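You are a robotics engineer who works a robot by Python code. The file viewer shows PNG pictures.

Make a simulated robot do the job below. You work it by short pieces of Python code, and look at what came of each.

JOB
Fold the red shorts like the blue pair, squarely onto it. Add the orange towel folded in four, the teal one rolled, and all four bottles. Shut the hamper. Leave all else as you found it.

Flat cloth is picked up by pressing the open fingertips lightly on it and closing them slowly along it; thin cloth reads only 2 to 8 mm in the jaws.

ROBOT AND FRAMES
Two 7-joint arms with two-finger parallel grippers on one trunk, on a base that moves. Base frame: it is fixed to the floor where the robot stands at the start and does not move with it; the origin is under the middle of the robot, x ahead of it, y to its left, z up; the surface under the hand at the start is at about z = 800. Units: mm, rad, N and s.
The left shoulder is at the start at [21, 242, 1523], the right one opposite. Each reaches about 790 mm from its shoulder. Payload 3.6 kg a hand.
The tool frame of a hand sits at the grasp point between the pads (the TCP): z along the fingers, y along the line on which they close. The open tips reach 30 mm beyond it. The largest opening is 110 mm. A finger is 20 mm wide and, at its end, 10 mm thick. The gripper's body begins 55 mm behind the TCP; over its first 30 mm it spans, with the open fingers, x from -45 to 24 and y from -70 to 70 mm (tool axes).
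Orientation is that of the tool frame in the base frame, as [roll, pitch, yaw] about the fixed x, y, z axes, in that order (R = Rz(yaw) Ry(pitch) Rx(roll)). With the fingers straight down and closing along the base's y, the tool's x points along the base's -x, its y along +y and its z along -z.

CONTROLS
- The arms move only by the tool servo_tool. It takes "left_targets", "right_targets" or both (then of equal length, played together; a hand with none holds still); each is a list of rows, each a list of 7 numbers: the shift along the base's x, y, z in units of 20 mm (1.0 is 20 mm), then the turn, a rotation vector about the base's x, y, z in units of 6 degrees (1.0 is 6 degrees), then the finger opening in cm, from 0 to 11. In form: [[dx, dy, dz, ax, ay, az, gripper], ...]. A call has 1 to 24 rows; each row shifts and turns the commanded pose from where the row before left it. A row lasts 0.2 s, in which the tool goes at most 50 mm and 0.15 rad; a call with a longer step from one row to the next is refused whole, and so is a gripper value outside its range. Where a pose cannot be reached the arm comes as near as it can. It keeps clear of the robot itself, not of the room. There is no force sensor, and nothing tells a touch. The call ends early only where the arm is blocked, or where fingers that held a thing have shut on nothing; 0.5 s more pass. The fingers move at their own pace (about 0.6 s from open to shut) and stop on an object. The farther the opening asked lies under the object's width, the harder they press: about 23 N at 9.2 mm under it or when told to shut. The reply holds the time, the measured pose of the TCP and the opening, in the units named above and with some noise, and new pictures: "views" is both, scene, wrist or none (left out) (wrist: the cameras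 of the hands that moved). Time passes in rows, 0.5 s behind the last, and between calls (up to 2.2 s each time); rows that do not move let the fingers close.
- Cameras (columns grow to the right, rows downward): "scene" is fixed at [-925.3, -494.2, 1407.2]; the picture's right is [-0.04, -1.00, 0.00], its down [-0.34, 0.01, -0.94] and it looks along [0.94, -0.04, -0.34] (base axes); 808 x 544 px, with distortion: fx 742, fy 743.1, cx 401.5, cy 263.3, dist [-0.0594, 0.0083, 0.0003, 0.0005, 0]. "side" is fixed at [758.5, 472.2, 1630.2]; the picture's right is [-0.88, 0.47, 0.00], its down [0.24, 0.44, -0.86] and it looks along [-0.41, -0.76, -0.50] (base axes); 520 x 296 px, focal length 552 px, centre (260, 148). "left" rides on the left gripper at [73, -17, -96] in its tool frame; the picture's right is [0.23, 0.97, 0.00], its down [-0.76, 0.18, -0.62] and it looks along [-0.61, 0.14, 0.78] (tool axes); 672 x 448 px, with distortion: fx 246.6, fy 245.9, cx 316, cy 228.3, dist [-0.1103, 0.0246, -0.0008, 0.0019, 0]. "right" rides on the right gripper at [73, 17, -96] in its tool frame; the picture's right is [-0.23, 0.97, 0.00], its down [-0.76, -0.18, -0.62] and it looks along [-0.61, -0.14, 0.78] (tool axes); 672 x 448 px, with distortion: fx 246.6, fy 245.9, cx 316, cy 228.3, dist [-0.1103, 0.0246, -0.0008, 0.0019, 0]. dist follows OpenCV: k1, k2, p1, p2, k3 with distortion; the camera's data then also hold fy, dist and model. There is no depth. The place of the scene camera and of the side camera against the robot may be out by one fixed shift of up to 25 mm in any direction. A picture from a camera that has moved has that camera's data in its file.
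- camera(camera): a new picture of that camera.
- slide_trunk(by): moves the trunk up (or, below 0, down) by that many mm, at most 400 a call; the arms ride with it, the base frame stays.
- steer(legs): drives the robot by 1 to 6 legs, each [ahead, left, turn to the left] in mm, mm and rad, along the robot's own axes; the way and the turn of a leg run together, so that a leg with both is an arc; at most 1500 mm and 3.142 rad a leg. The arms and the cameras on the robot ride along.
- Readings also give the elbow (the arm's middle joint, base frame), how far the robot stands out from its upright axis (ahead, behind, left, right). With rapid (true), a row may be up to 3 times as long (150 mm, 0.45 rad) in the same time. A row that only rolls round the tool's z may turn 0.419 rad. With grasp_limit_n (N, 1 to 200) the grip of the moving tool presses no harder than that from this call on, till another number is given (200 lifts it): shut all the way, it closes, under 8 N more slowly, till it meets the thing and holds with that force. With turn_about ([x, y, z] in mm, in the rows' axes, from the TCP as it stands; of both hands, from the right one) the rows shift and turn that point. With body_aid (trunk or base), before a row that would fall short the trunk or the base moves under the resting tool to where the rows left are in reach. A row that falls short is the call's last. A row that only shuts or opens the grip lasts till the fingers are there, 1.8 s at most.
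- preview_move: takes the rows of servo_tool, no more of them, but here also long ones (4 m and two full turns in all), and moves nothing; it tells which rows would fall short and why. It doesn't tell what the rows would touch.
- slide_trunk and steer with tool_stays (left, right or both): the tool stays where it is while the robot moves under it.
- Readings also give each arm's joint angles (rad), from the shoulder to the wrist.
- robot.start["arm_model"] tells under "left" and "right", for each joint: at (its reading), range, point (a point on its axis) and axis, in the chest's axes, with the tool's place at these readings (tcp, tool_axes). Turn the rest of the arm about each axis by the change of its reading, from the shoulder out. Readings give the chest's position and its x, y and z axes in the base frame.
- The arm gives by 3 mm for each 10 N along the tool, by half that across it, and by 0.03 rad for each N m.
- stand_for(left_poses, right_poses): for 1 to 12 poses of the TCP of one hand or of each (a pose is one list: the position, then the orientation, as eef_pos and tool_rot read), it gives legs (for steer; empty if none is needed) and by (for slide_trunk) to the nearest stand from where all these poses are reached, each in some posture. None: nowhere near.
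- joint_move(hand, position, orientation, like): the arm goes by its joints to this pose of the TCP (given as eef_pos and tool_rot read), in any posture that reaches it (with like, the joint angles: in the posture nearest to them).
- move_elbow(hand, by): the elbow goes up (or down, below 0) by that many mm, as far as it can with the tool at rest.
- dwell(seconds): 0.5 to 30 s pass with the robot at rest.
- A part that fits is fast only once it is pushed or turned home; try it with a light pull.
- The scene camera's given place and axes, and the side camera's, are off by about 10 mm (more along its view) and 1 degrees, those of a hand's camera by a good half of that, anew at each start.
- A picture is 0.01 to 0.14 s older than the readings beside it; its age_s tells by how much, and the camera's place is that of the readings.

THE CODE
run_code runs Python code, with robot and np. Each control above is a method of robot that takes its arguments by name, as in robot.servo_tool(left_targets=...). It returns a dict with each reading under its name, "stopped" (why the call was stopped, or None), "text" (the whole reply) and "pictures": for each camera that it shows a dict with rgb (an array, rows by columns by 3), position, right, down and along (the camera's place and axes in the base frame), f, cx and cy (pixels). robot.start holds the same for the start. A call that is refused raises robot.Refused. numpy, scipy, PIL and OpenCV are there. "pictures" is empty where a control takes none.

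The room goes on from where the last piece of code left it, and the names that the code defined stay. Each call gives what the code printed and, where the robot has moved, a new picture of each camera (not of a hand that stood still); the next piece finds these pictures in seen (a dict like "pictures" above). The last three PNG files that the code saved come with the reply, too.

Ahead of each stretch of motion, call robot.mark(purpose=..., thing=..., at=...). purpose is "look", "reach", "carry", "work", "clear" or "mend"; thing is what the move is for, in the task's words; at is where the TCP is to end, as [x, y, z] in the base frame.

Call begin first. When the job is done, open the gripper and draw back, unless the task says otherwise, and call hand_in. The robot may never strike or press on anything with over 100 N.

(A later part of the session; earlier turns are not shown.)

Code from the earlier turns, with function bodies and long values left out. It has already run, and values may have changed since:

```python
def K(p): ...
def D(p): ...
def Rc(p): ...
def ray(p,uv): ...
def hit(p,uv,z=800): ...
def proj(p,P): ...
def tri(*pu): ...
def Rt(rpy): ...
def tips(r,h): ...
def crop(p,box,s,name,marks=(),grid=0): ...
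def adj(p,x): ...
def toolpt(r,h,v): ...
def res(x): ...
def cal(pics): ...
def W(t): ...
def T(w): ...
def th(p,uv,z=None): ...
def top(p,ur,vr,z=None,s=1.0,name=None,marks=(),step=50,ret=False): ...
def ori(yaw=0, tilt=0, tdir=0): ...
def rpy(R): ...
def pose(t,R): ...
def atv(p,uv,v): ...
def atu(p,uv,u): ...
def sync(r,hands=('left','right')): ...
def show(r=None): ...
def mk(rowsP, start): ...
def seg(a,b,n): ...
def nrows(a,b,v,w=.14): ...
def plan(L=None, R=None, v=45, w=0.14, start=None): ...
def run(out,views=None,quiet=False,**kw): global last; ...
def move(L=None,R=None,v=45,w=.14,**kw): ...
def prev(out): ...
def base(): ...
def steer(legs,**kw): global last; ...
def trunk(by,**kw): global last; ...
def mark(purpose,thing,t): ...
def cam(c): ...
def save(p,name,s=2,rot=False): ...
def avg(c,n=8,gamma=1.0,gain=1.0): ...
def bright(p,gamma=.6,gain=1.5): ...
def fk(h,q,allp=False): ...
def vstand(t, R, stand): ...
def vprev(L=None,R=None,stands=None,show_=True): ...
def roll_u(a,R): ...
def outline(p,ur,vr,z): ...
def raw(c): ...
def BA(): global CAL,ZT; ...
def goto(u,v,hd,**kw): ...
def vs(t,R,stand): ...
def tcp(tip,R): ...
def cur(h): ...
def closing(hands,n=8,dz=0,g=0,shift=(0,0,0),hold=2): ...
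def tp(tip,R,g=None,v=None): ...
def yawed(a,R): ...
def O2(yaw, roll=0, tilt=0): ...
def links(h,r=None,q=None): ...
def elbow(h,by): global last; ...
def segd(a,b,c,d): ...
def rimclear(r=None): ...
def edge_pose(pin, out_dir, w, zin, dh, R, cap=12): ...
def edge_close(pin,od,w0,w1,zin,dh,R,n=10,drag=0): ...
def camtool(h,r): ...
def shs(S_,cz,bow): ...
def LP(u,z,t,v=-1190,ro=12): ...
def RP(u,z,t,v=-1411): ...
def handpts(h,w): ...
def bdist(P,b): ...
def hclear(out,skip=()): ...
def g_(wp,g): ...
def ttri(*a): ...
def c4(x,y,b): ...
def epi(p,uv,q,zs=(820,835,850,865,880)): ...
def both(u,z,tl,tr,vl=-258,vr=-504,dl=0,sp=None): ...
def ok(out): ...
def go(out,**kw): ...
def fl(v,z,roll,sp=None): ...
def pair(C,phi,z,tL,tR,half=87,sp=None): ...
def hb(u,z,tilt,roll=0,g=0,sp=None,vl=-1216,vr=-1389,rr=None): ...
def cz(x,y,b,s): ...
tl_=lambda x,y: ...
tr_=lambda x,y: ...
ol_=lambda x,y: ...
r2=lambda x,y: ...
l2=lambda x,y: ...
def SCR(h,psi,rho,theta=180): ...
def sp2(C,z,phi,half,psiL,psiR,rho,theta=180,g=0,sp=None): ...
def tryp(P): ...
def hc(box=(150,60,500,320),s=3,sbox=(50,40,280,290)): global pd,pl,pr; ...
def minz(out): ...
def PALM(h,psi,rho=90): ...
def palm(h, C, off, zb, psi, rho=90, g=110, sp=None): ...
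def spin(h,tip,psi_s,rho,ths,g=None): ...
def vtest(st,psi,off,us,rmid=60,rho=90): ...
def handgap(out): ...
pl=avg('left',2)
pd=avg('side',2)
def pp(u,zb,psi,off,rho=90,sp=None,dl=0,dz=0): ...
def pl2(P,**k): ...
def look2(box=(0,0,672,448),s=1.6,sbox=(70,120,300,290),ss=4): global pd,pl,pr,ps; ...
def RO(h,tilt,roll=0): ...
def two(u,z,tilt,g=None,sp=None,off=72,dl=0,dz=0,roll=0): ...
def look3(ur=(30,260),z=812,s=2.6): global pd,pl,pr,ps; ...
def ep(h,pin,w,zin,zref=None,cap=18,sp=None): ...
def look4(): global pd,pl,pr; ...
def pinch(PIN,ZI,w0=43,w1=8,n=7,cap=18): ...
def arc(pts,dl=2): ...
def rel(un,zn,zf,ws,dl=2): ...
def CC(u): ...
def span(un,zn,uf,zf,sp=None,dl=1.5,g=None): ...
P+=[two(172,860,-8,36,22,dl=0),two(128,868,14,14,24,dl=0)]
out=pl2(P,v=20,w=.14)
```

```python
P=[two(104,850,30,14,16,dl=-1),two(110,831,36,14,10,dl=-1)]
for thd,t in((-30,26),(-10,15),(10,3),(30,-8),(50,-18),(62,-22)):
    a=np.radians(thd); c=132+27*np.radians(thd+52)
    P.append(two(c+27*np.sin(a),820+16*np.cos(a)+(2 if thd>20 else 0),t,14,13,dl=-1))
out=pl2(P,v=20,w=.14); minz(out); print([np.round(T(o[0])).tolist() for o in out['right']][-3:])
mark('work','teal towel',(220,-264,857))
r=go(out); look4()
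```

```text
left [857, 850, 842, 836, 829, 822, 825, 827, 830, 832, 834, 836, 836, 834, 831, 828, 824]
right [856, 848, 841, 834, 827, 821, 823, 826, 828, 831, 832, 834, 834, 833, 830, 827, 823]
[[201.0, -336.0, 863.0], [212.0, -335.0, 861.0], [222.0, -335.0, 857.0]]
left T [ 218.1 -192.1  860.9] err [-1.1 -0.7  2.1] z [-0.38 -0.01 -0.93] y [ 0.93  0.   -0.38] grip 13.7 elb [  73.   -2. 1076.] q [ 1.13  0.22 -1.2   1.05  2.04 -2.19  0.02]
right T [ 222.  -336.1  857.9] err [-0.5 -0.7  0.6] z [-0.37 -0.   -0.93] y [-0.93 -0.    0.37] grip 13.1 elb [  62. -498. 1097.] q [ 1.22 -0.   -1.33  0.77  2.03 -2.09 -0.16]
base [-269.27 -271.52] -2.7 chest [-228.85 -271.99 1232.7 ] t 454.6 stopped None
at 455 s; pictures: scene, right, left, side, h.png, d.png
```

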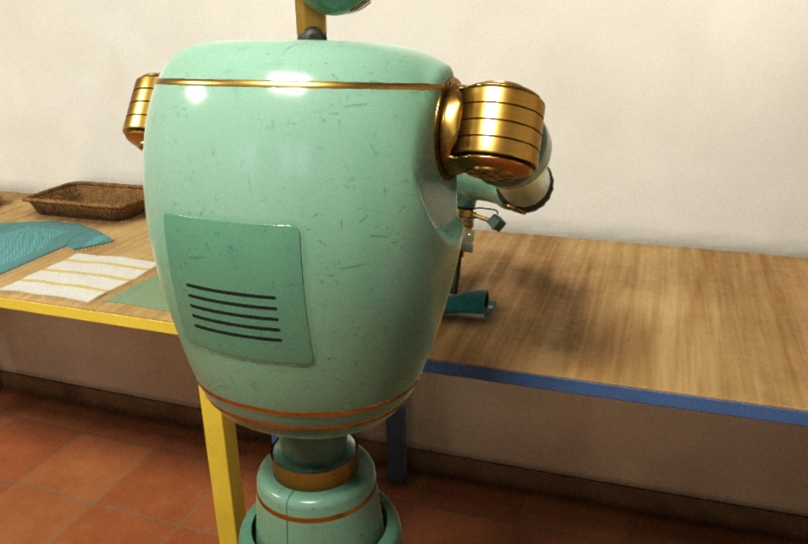

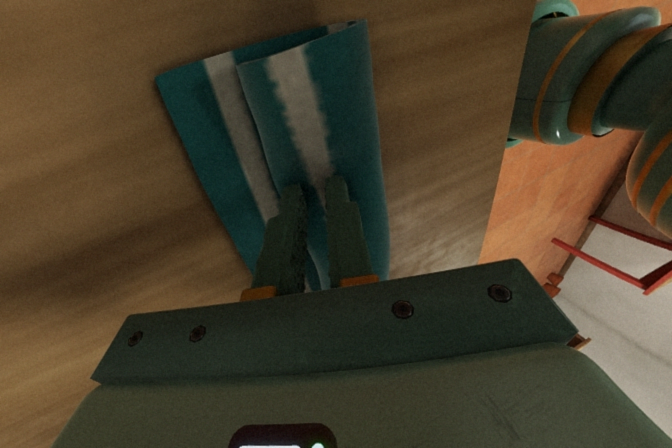

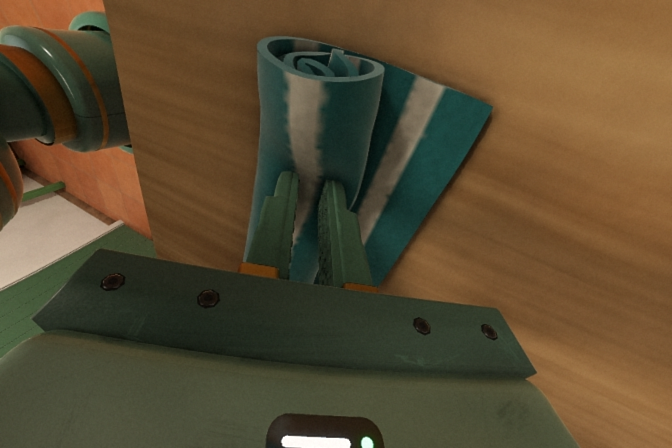

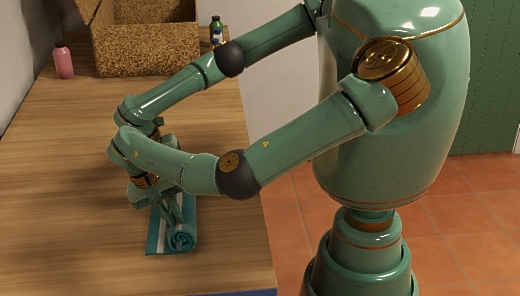

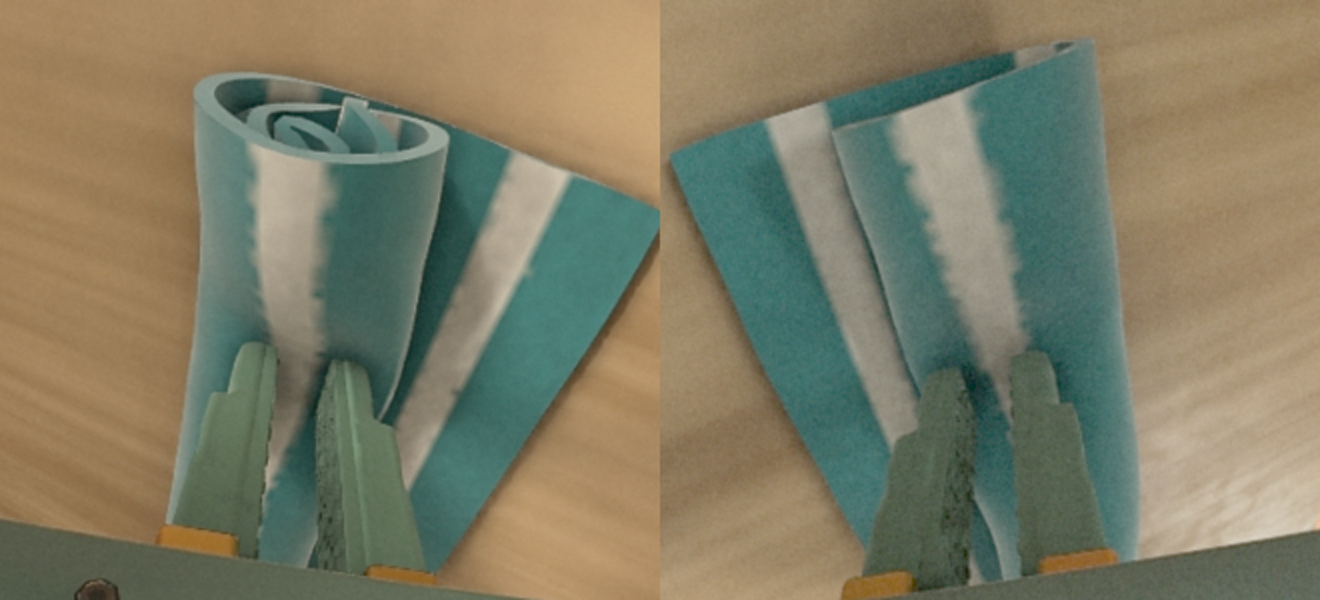

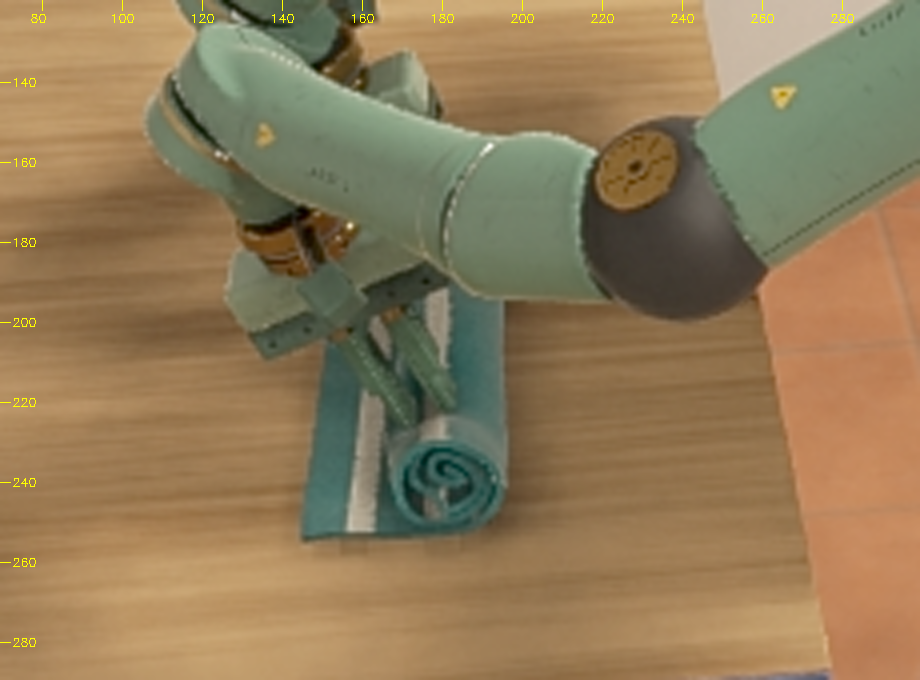

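```python
P=[two(222,835,-19,14,8,dl=-1,dz=1),two(240,831,-14,14,9,dl=-1,dz=1),two(246,842,-10,14,12,dl=-1),two(228,872,4,14,24,dl=-1)]
out=pl2(P,v=20,w=.14); minz(out)
r=go(out); look3(ur=(120,320),z=825,s=2.6)
```

```text
left [828, 831, 830, 829, 834, 840, 857, 872]
right [825, 828, 827, 825, 832, 839, 855, 870]
left T [ 222.8 -192.   904.8] err [-1.5 -0.6  1.4] z [ 0.07 -0.   -1.  ] y [1.   0.01 0.07] grip 13.7 elb [  62.   57. 1078.] q [ 1.11  0.41 -1.22  1.61  1.67 -2.02  0.23]
right T [ 226.9 -336.2  903.9] err [-0.6 -0.9  2. ] z [ 0.07 -0.   -1.  ] y [-1.   -0.   -0.07] grip 13.1 elb [  58. -580. 1104.] q [ 1.24  0.26 -1.38  1.45  1.68 -1.88  0.13]
base [-269.27 -271.52] -2.7 chest [-228.55 -271.66 1232.6 ] t 457.4 stopped None
at 457 s; pictures: scene, right, left, side, h.png, d.png
```

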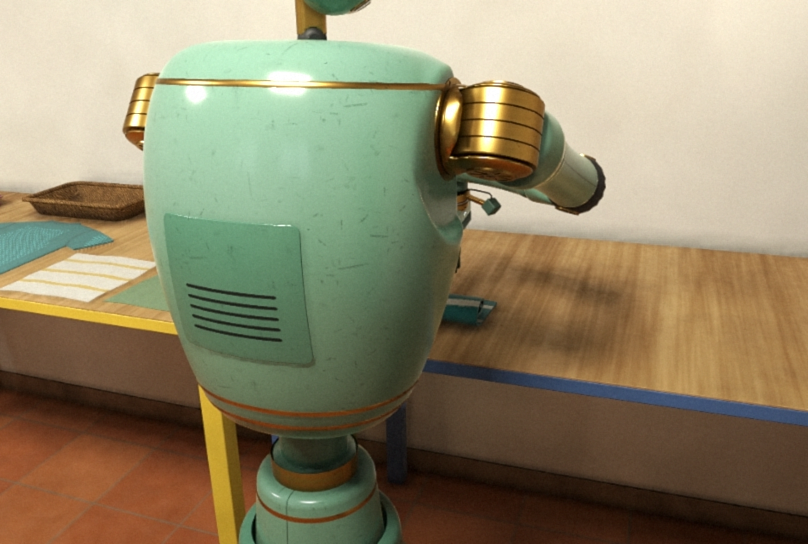

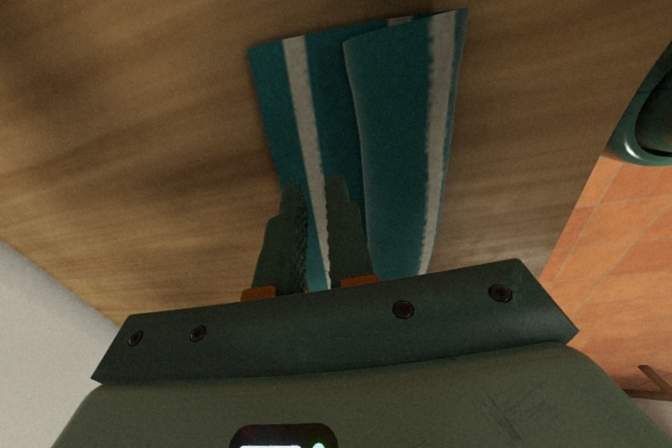

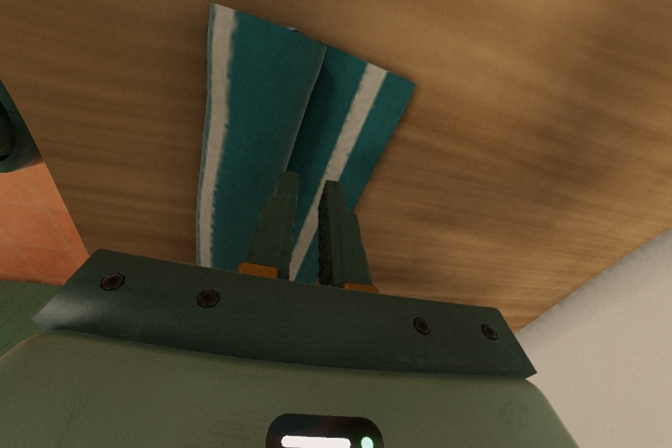

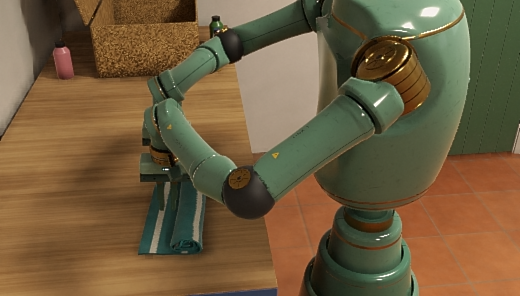

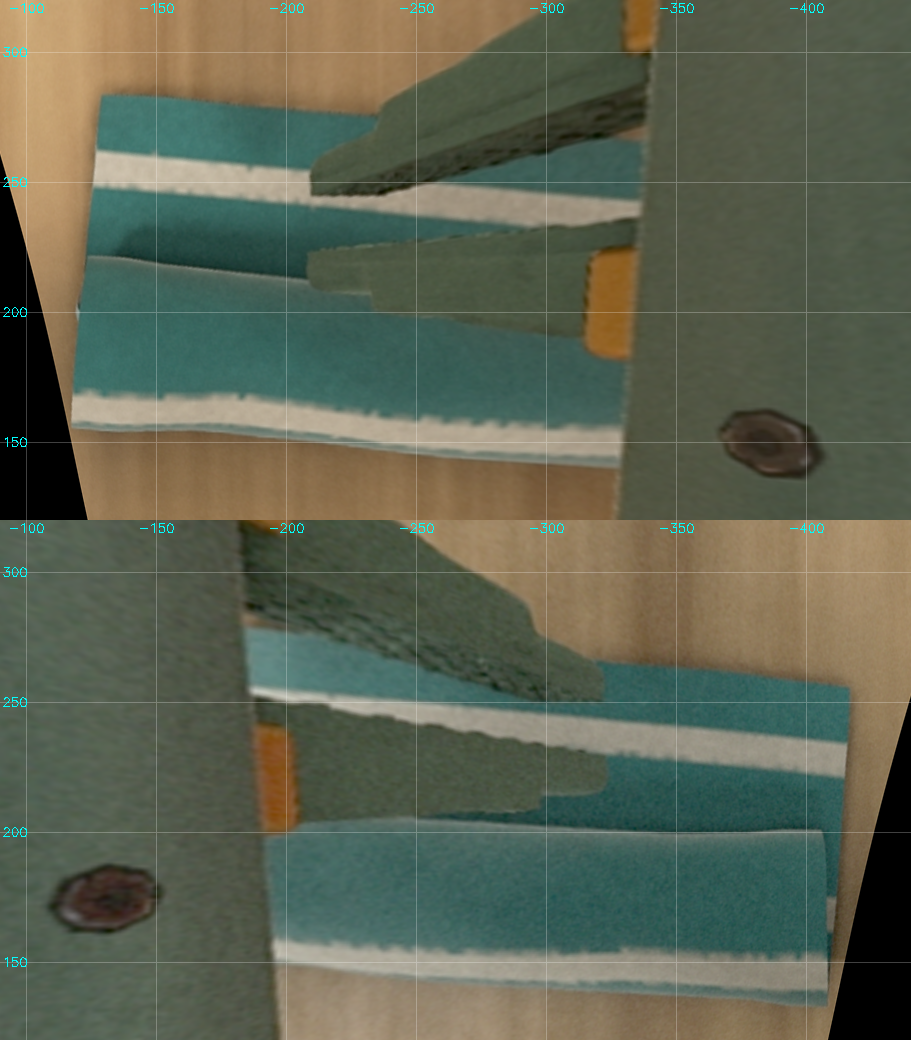

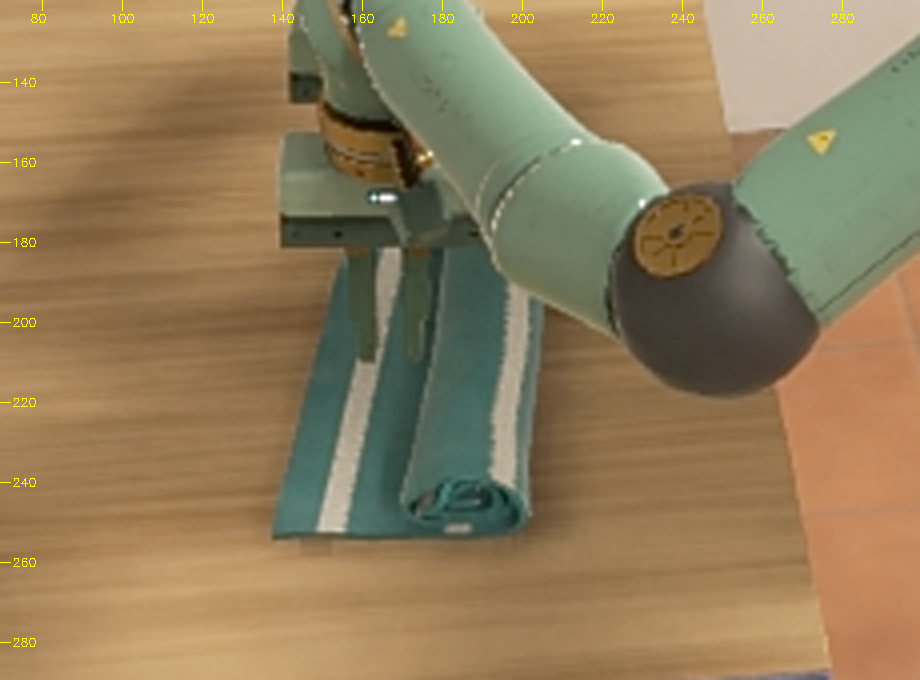

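```python
HD=-4.5
def CC(u): return (u,-264+np.tan(np.radians(HD))*(u-177))
c0=176.5
def ft(phi,th0,r=22):
    a=np.radians(phi); t=np.radians(th0+phi)
    return c0+28*a+r*np.sin(t), 822+7*np.sin(a)**2+r*np.cos(t)
P=[two(160,866,2,25,30,dl=1),two(c0-26-17.5,850,0,25,16,dl=1),two(c0-22-17.5,833.5,0,25,9,dl=1)]
for phi in (15,30,55,80,105):
    u,z=ft(phi,-58); P.append(two(u-17.5,z,0,25,12,dl=1))
out=pl2(P,v=20,w=.14); minz(out)
mark('work','teal towel',(226,-267,873))
r=go(out); look4()
```

```text
left [870, 868, 866, 859, 851, 843, 834, 837, 840, 842, 844, 847, 850, 850, 850, 847, 845]
right [868, 867, 865, 857, 849, 841, 833, 836, 838, 840, 843, 845, 848, 848, 849, 846, 843]
left T [ 232.1 -197.1  876.5] err [-1.  -0.9  1.5] z [-0. -0. -1.] y [ 1.   -0.08 -0.  ] grip 24.7 elb [  61.   37. 1070.] q [ 1.08  0.35 -1.21  1.45  1.65 -1.98  0.03]
right T [ 219.2 -340.8  874.8] err [-0.6 -1.2  1.3] z [ 0. -0. -1.] y [-1.    0.08 -0.  ] grip 25.1 elb [  53. -577. 1094.] q [ 1.2   0.25 -1.41  1.38  1.69 -1.84  0.14]
base [-269.27 -271.52] -2.7 chest [-228.55 -271.66 1233.4 ] t 461.2 stopped None
at 461 s; pictures: scene, right, left, side, h.png, d.png
```

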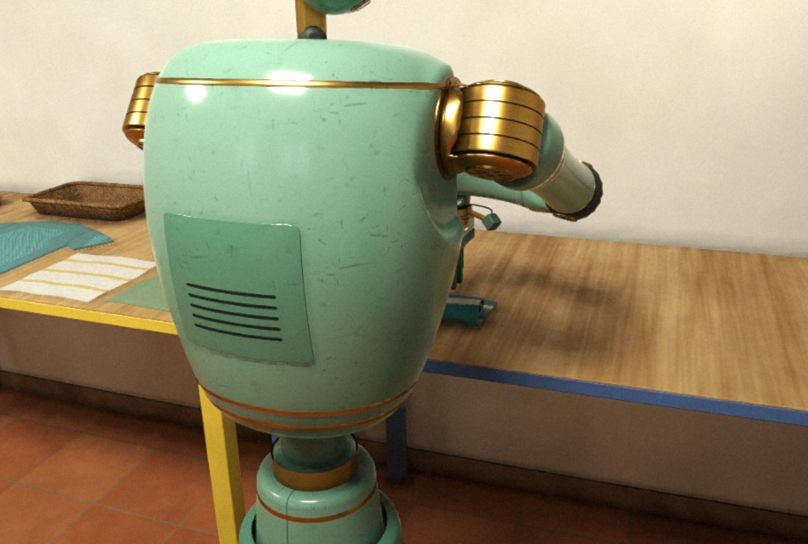

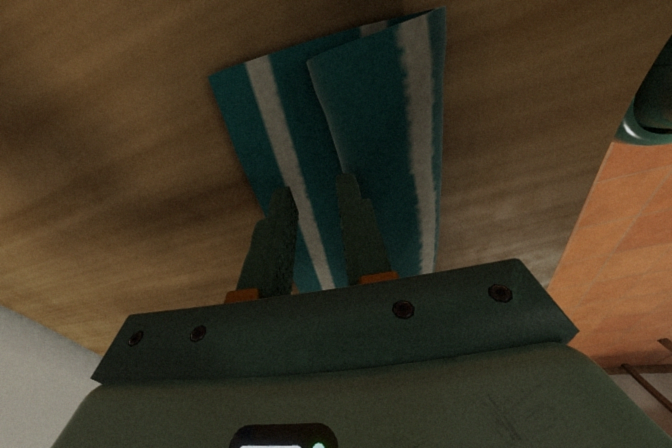

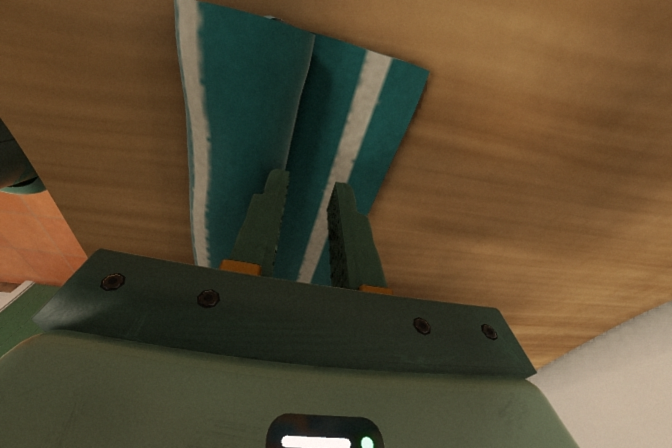

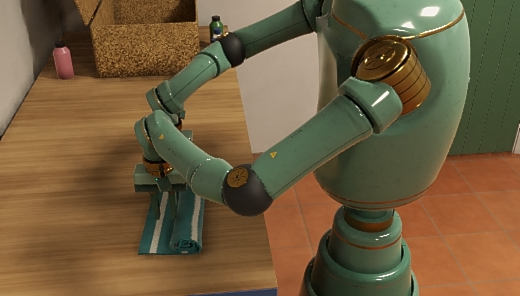

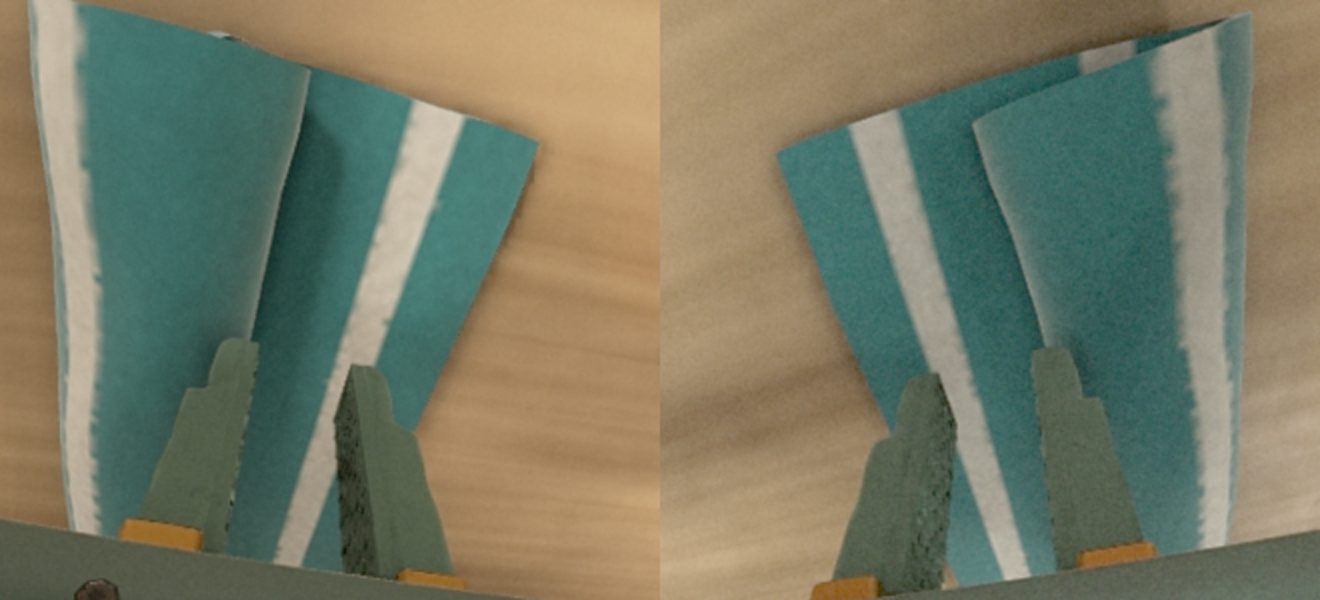

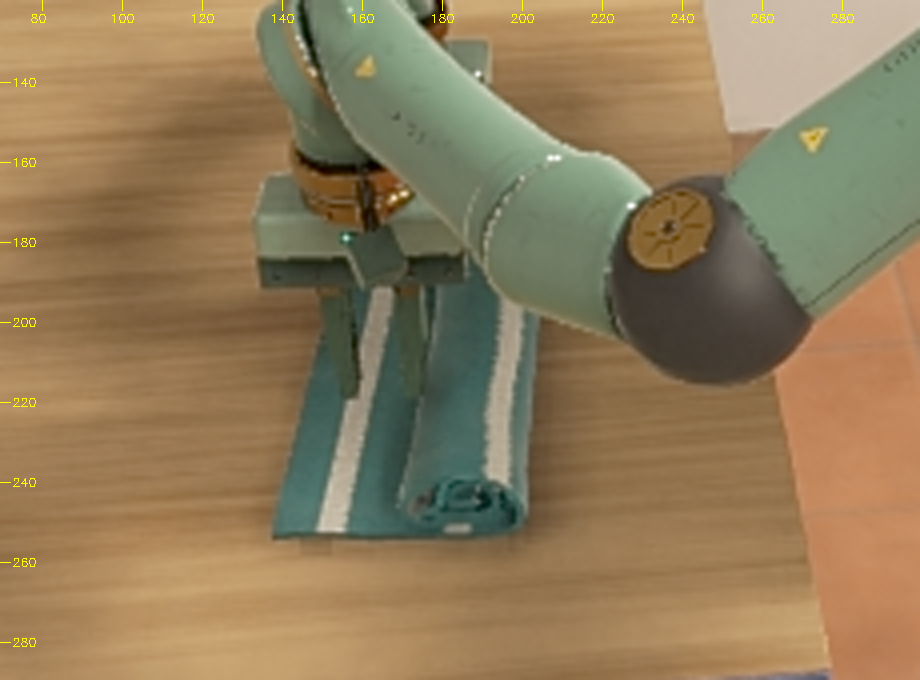

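```python
OD=(-np.cos(np.radians(HD)),-np.sin(np.radians(HD)))
PIN={'left':(176,-193),'right':(162,-336)}; ZI={'left':829.5,'right':828.}
out=plan(**{k:[two(200,868,8,30,24,dl=1)[i],ep(h,PIN[h],37,866,ZI[h],cap=22,sp=24),ep(h,PIN[h],37,842,ZI[h],cap=22,sp=14),ep(h,PIN[h],37,ZI[h],sp=7,cap=22)] for i,(k,h) in enumerate((('L','left'),('R','right')))},v=25)
minz(out); mark('mend','teal towel',(141,-264,849))
r=go(out); look4()
```

```text
left [855, 866, 860, 854, 848, 836, 824, 818, 811]
right [854, 864, 859, 853, 848, 836, 824, 817, 810]
left T [ 145.6 -191.3  851.7] err [-2.1 -0.6  1.3] z [ 0.37 -0.03 -0.93] y [ 0.92 -0.07  0.38] grip 36.9 elb [   6.   96. 1029.] q [ 0.86  0.54 -1.35  2.    1.07 -1.87  0.35]
right T [ 133.  -334.3  850.7] err [-0.7 -0.6  1.8] z [ 0.38 -0.04 -0.93] y [-0.92  0.08 -0.38] grip 38.2 elb [  24. -613. 1062.] q [ 1.09  0.38 -1.63  1.91  1.16 -1.85  0.64]
base [-269.27 -271.52] -2.7 chest [-228.64 -271.7  1232.4 ] t 464.0 stopped None
at 464 s; pictures: scene, right, left, side, h.png, d.png
```

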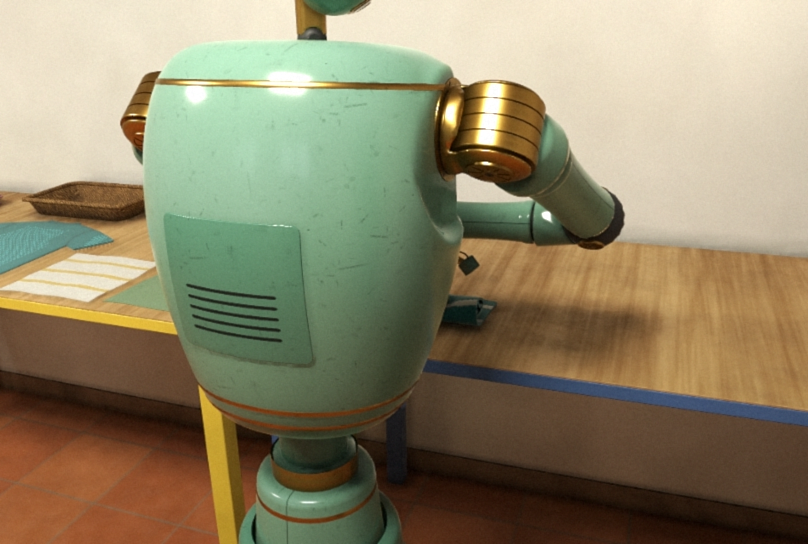

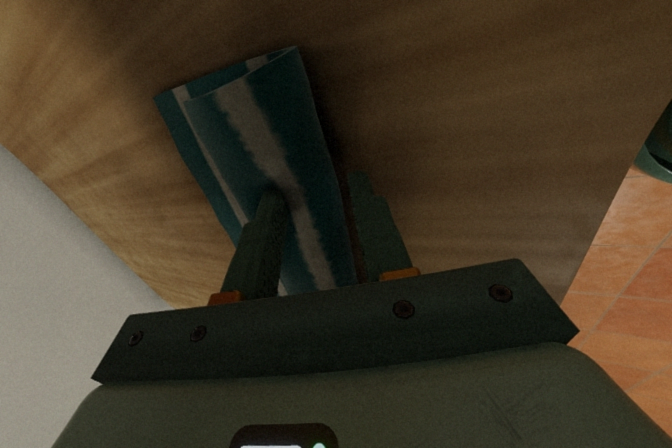

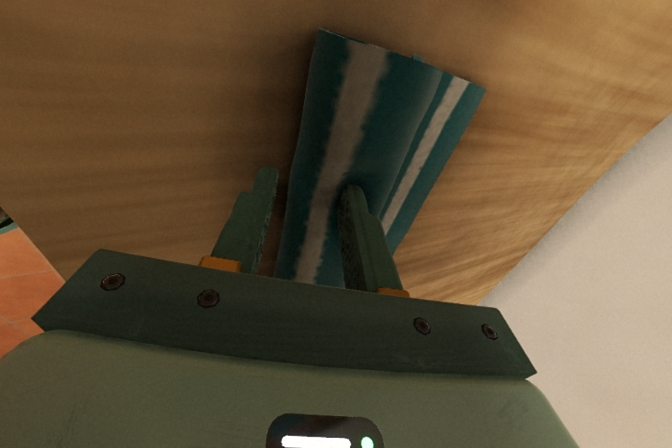

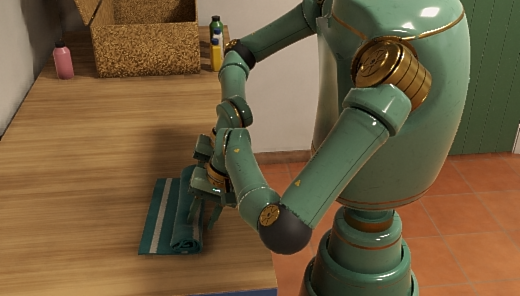

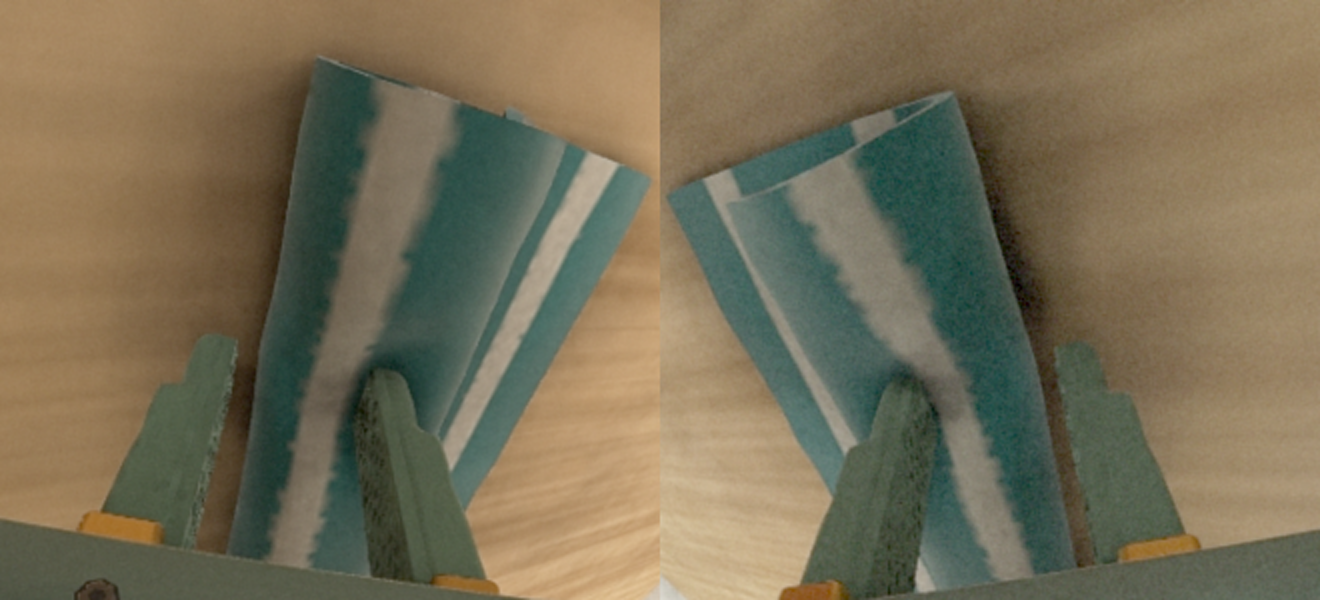

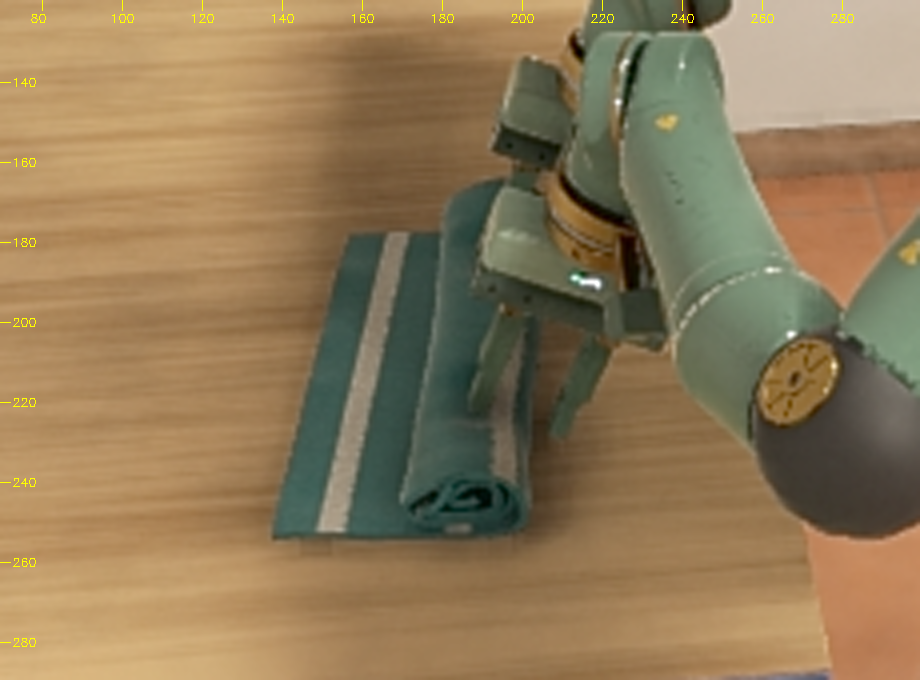

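```python
ZI={'left':828.5,'right':827.}
out=pinch(PIN,ZI,37,12,5,22); out={h:o[1:] for h,o in out.items()}; minz(out)
mark('work','teal towel',(152,-264,852)); r=go(out,grasp_limit_n=12); look4()
```

```text
left [812, 814, 816, 818, 820, 821]
right [811, 813, 815, 816, 818, 819]
left T [ 157.9 -192.   855.8] err [-1.4 -0.3  1.7] z [ 0.37 -0.04 -0.93] y [ 0.92 -0.07  0.37] grip 4.6 elb [  11.   94. 1033.] q [ 0.88  0.54 -1.34  1.98  1.09 -1.85  0.31]
right T [ 144.  -335.   854.5] err [-1.3 -0.3  1.9] z [ 0.37 -0.03 -0.93] y [-0.92  0.07 -0.38] grip 3.6 elb [  27. -613. 1066.] q [ 1.11  0.37 -1.61  1.89  1.18 -1.83  0.61]
base [-269.31 -271.42] -2.7 chest [-228.81 -271.55 1232.4 ] t 466.2 stopped None
at 466 s; pictures: scene, right, left, side, h.png, d.png
```

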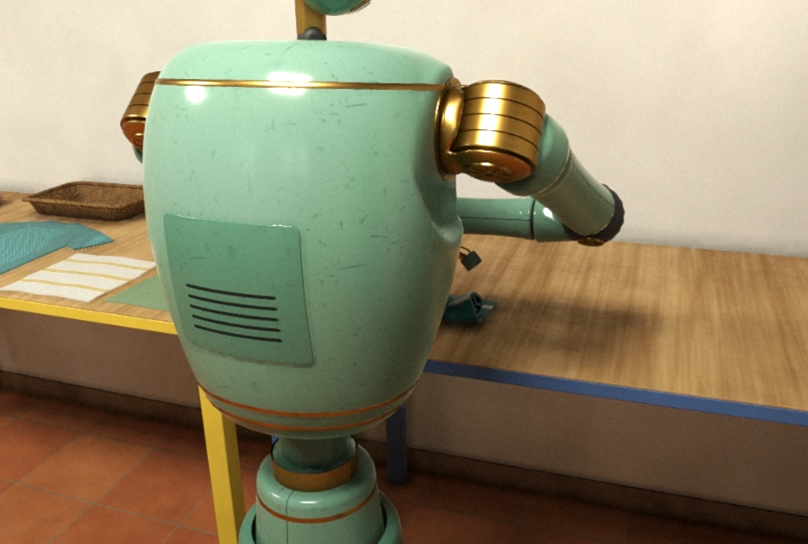

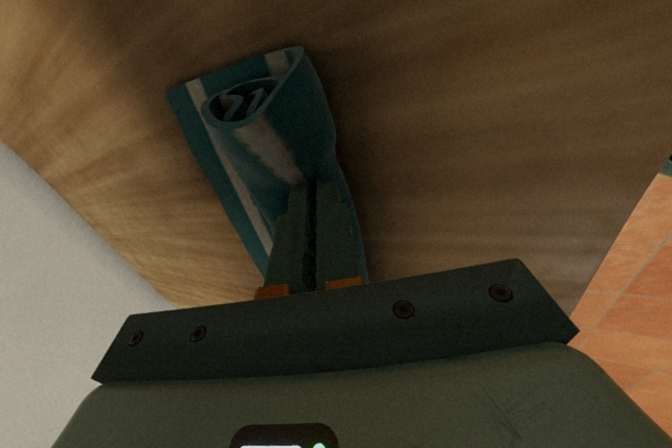

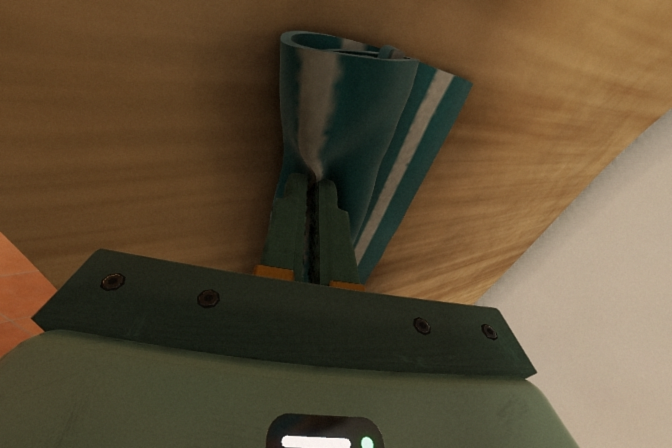

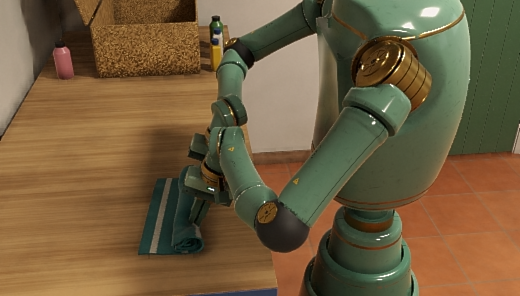

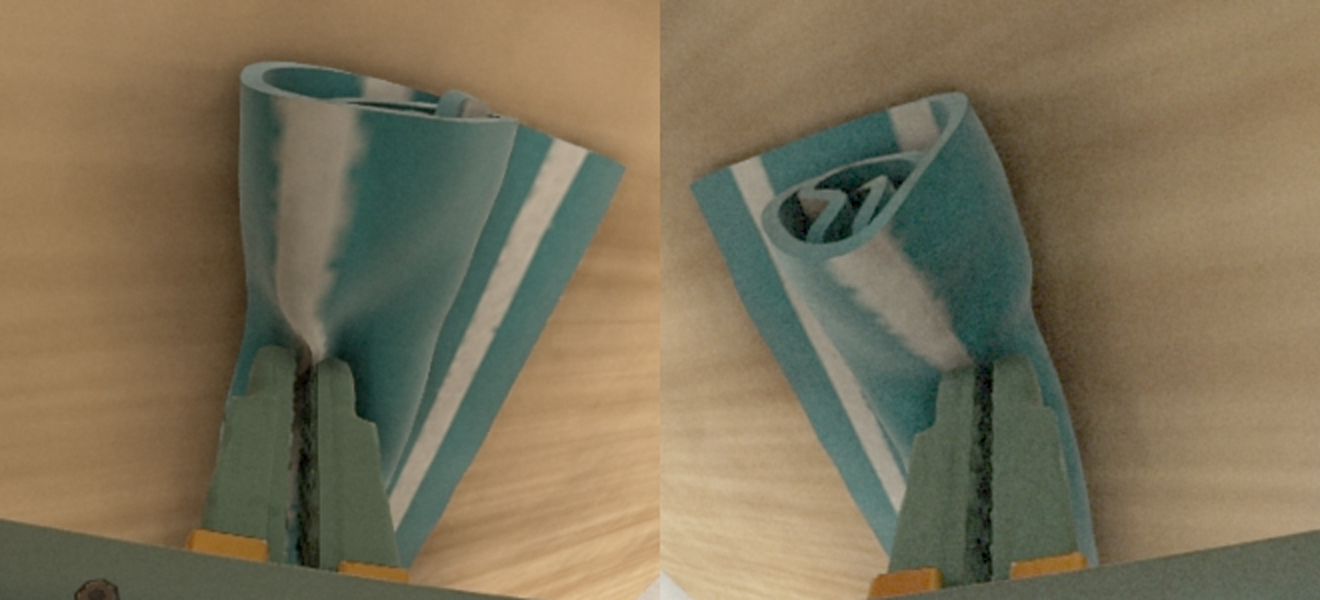

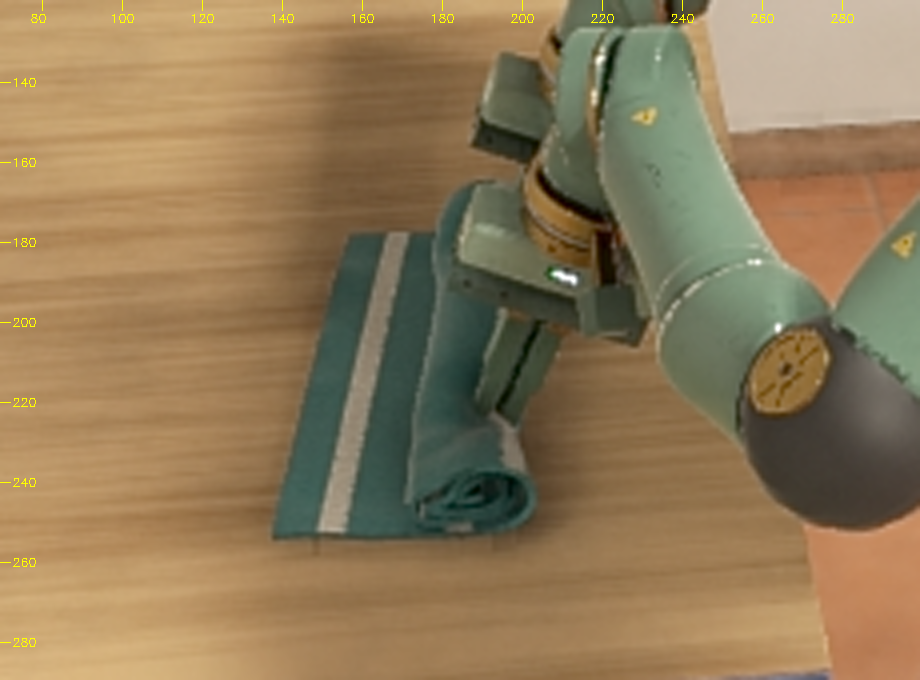

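```python
HD=-1.5
out=arc([(122,836,15,16),(78,838,8,16),(101,850,-2,14),(130,856,-12,15),(158,850,-19,15),(181,837,-24,14),(194,824,-27,10)],dl=1); minz(out)
mark('work','teal towel',(208,-264,851))
r=go(out); look4()
```

```text
left [825, 829, 833, 835, 836, 837, 842, 847, 851, 852, 853, 854, 851, 849, 846, 842, 837, 832, 825, 819]
right [823, 828, 832, 833, 834, 836, 840, 845, 849, 850, 851, 853, 850, 847, 845, 840, 835, 831, 824, 817]
left T [ 209.7 -193.   853.8] err [-0.8 -0.1  1.6] z [-0.46  0.01 -0.89] y [ 0.89 -0.02 -0.46] grip 4.0 elb [  75.  -15. 1077.] q [ 1.14  0.18 -1.23  0.96  2.13 -2.23 -0.02]
right T [ 204.  -337.6  853.3] err [-0.7 -0.9  2.6] z [-0.45  0.01 -0.89] y [-0.89  0.02  0.45] grip 3.2 elb [  63. -503. 1099.] q [ 1.23  0.01 -1.43  0.77  2.19 -2.09 -0.13]
base [-269.27 -271.52] -2.7 chest [-228.74 -271.73 1232.4 ] t 470.7 stopped None
at 473 s; pictures: scene, right, left, side, h.png, d.png
```

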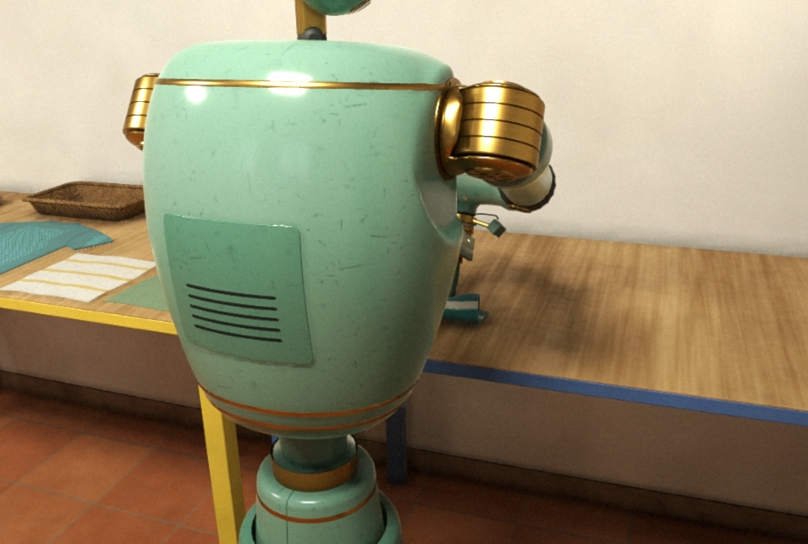

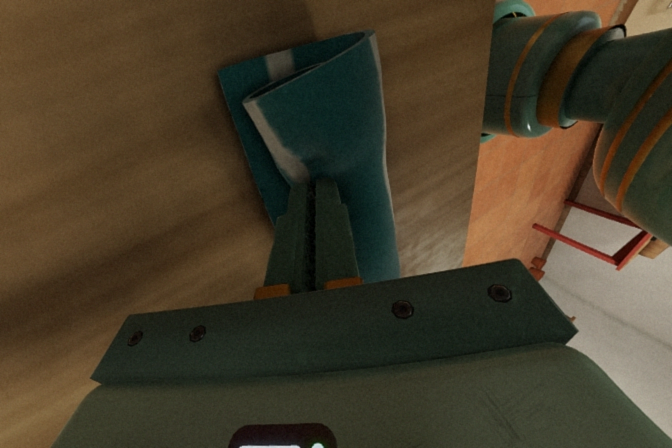

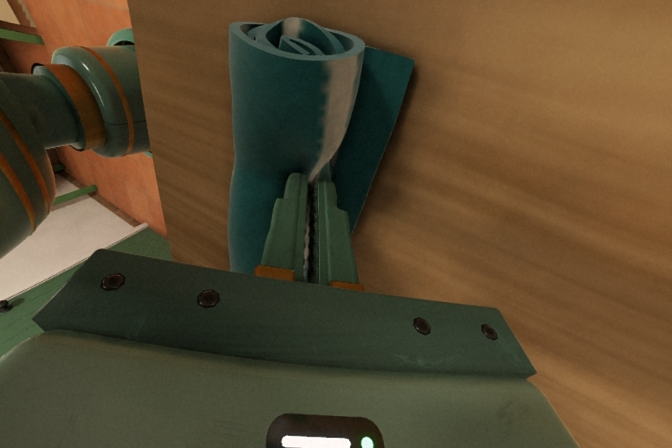

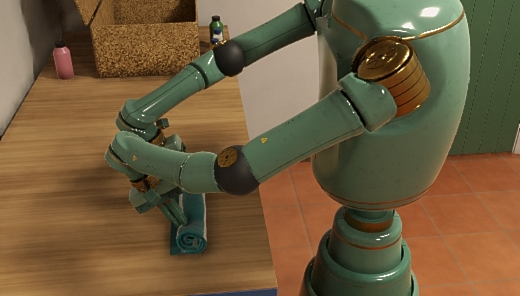

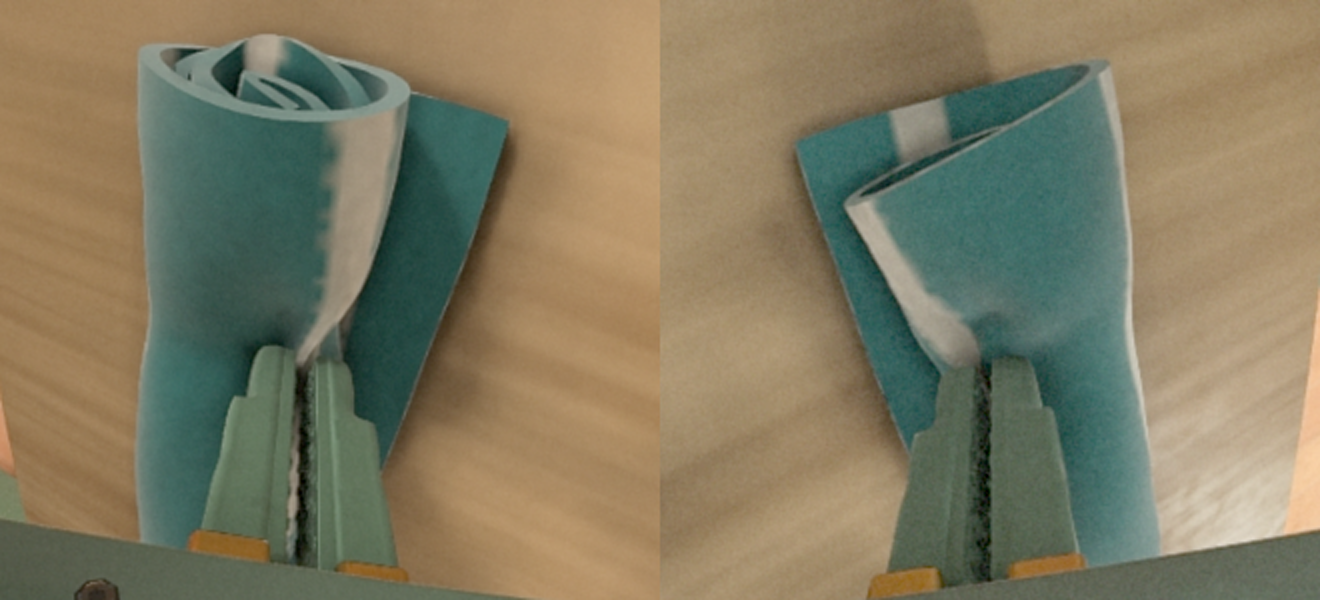

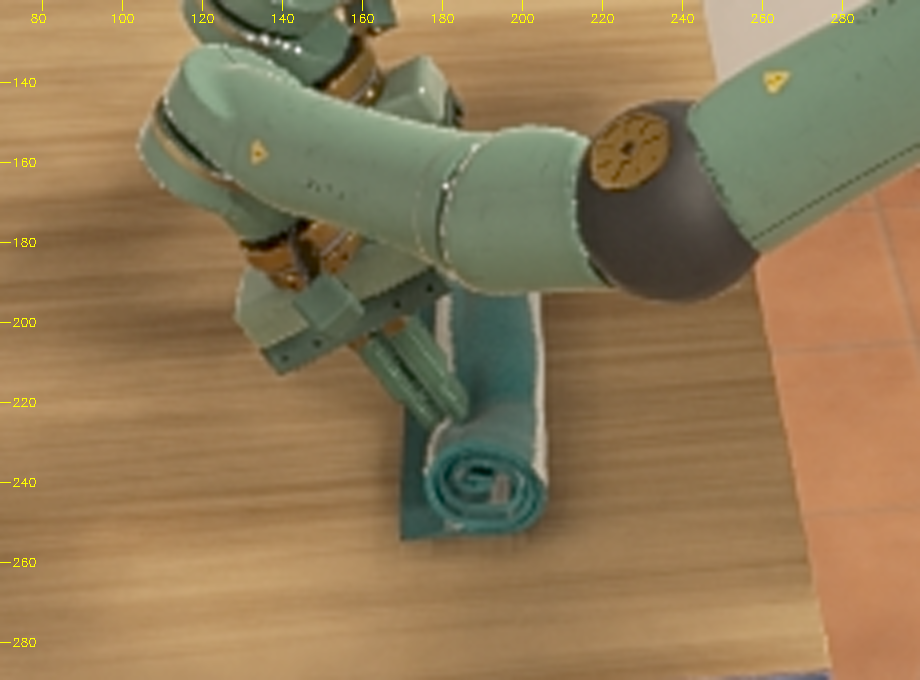

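```python
out=arc([(208,829,-22,8),(222,825,-18,8),(228,818,-17,6)],dl=1); minz(out)
r=go(out); look4()
```

```text
left [822, 825, 823, 822, 818, 815]
right [820, 823, 822, 820, 817, 813]
left T [ 238.  -194.1  849.8] err [-1.7 -0.5  1.6] z [-0.29  0.01 -0.96] y [ 0.96 -0.02 -0.29] grip 3.6 elb [  74.  -12. 1076.] q [ 1.13  0.19 -1.2   1.    1.9  -2.08 -0.1 ]
right T [ 232.9 -337.9  848.8] err [-1.  -0.3  2.1] z [-0.29  0.01 -0.96] y [-0.96  0.03  0.29] grip 3.0 elb [  64. -508. 1101.] q [ 1.24  0.03 -1.42  0.81  1.98 -1.93 -0.2 ]
base [-269.31 -271.42] -2.7 chest [-228.77 -271.64 1232.4 ] t 474.1 stopped None
at 475 s; pictures: scene, right, left, side, h.png, d.png
```

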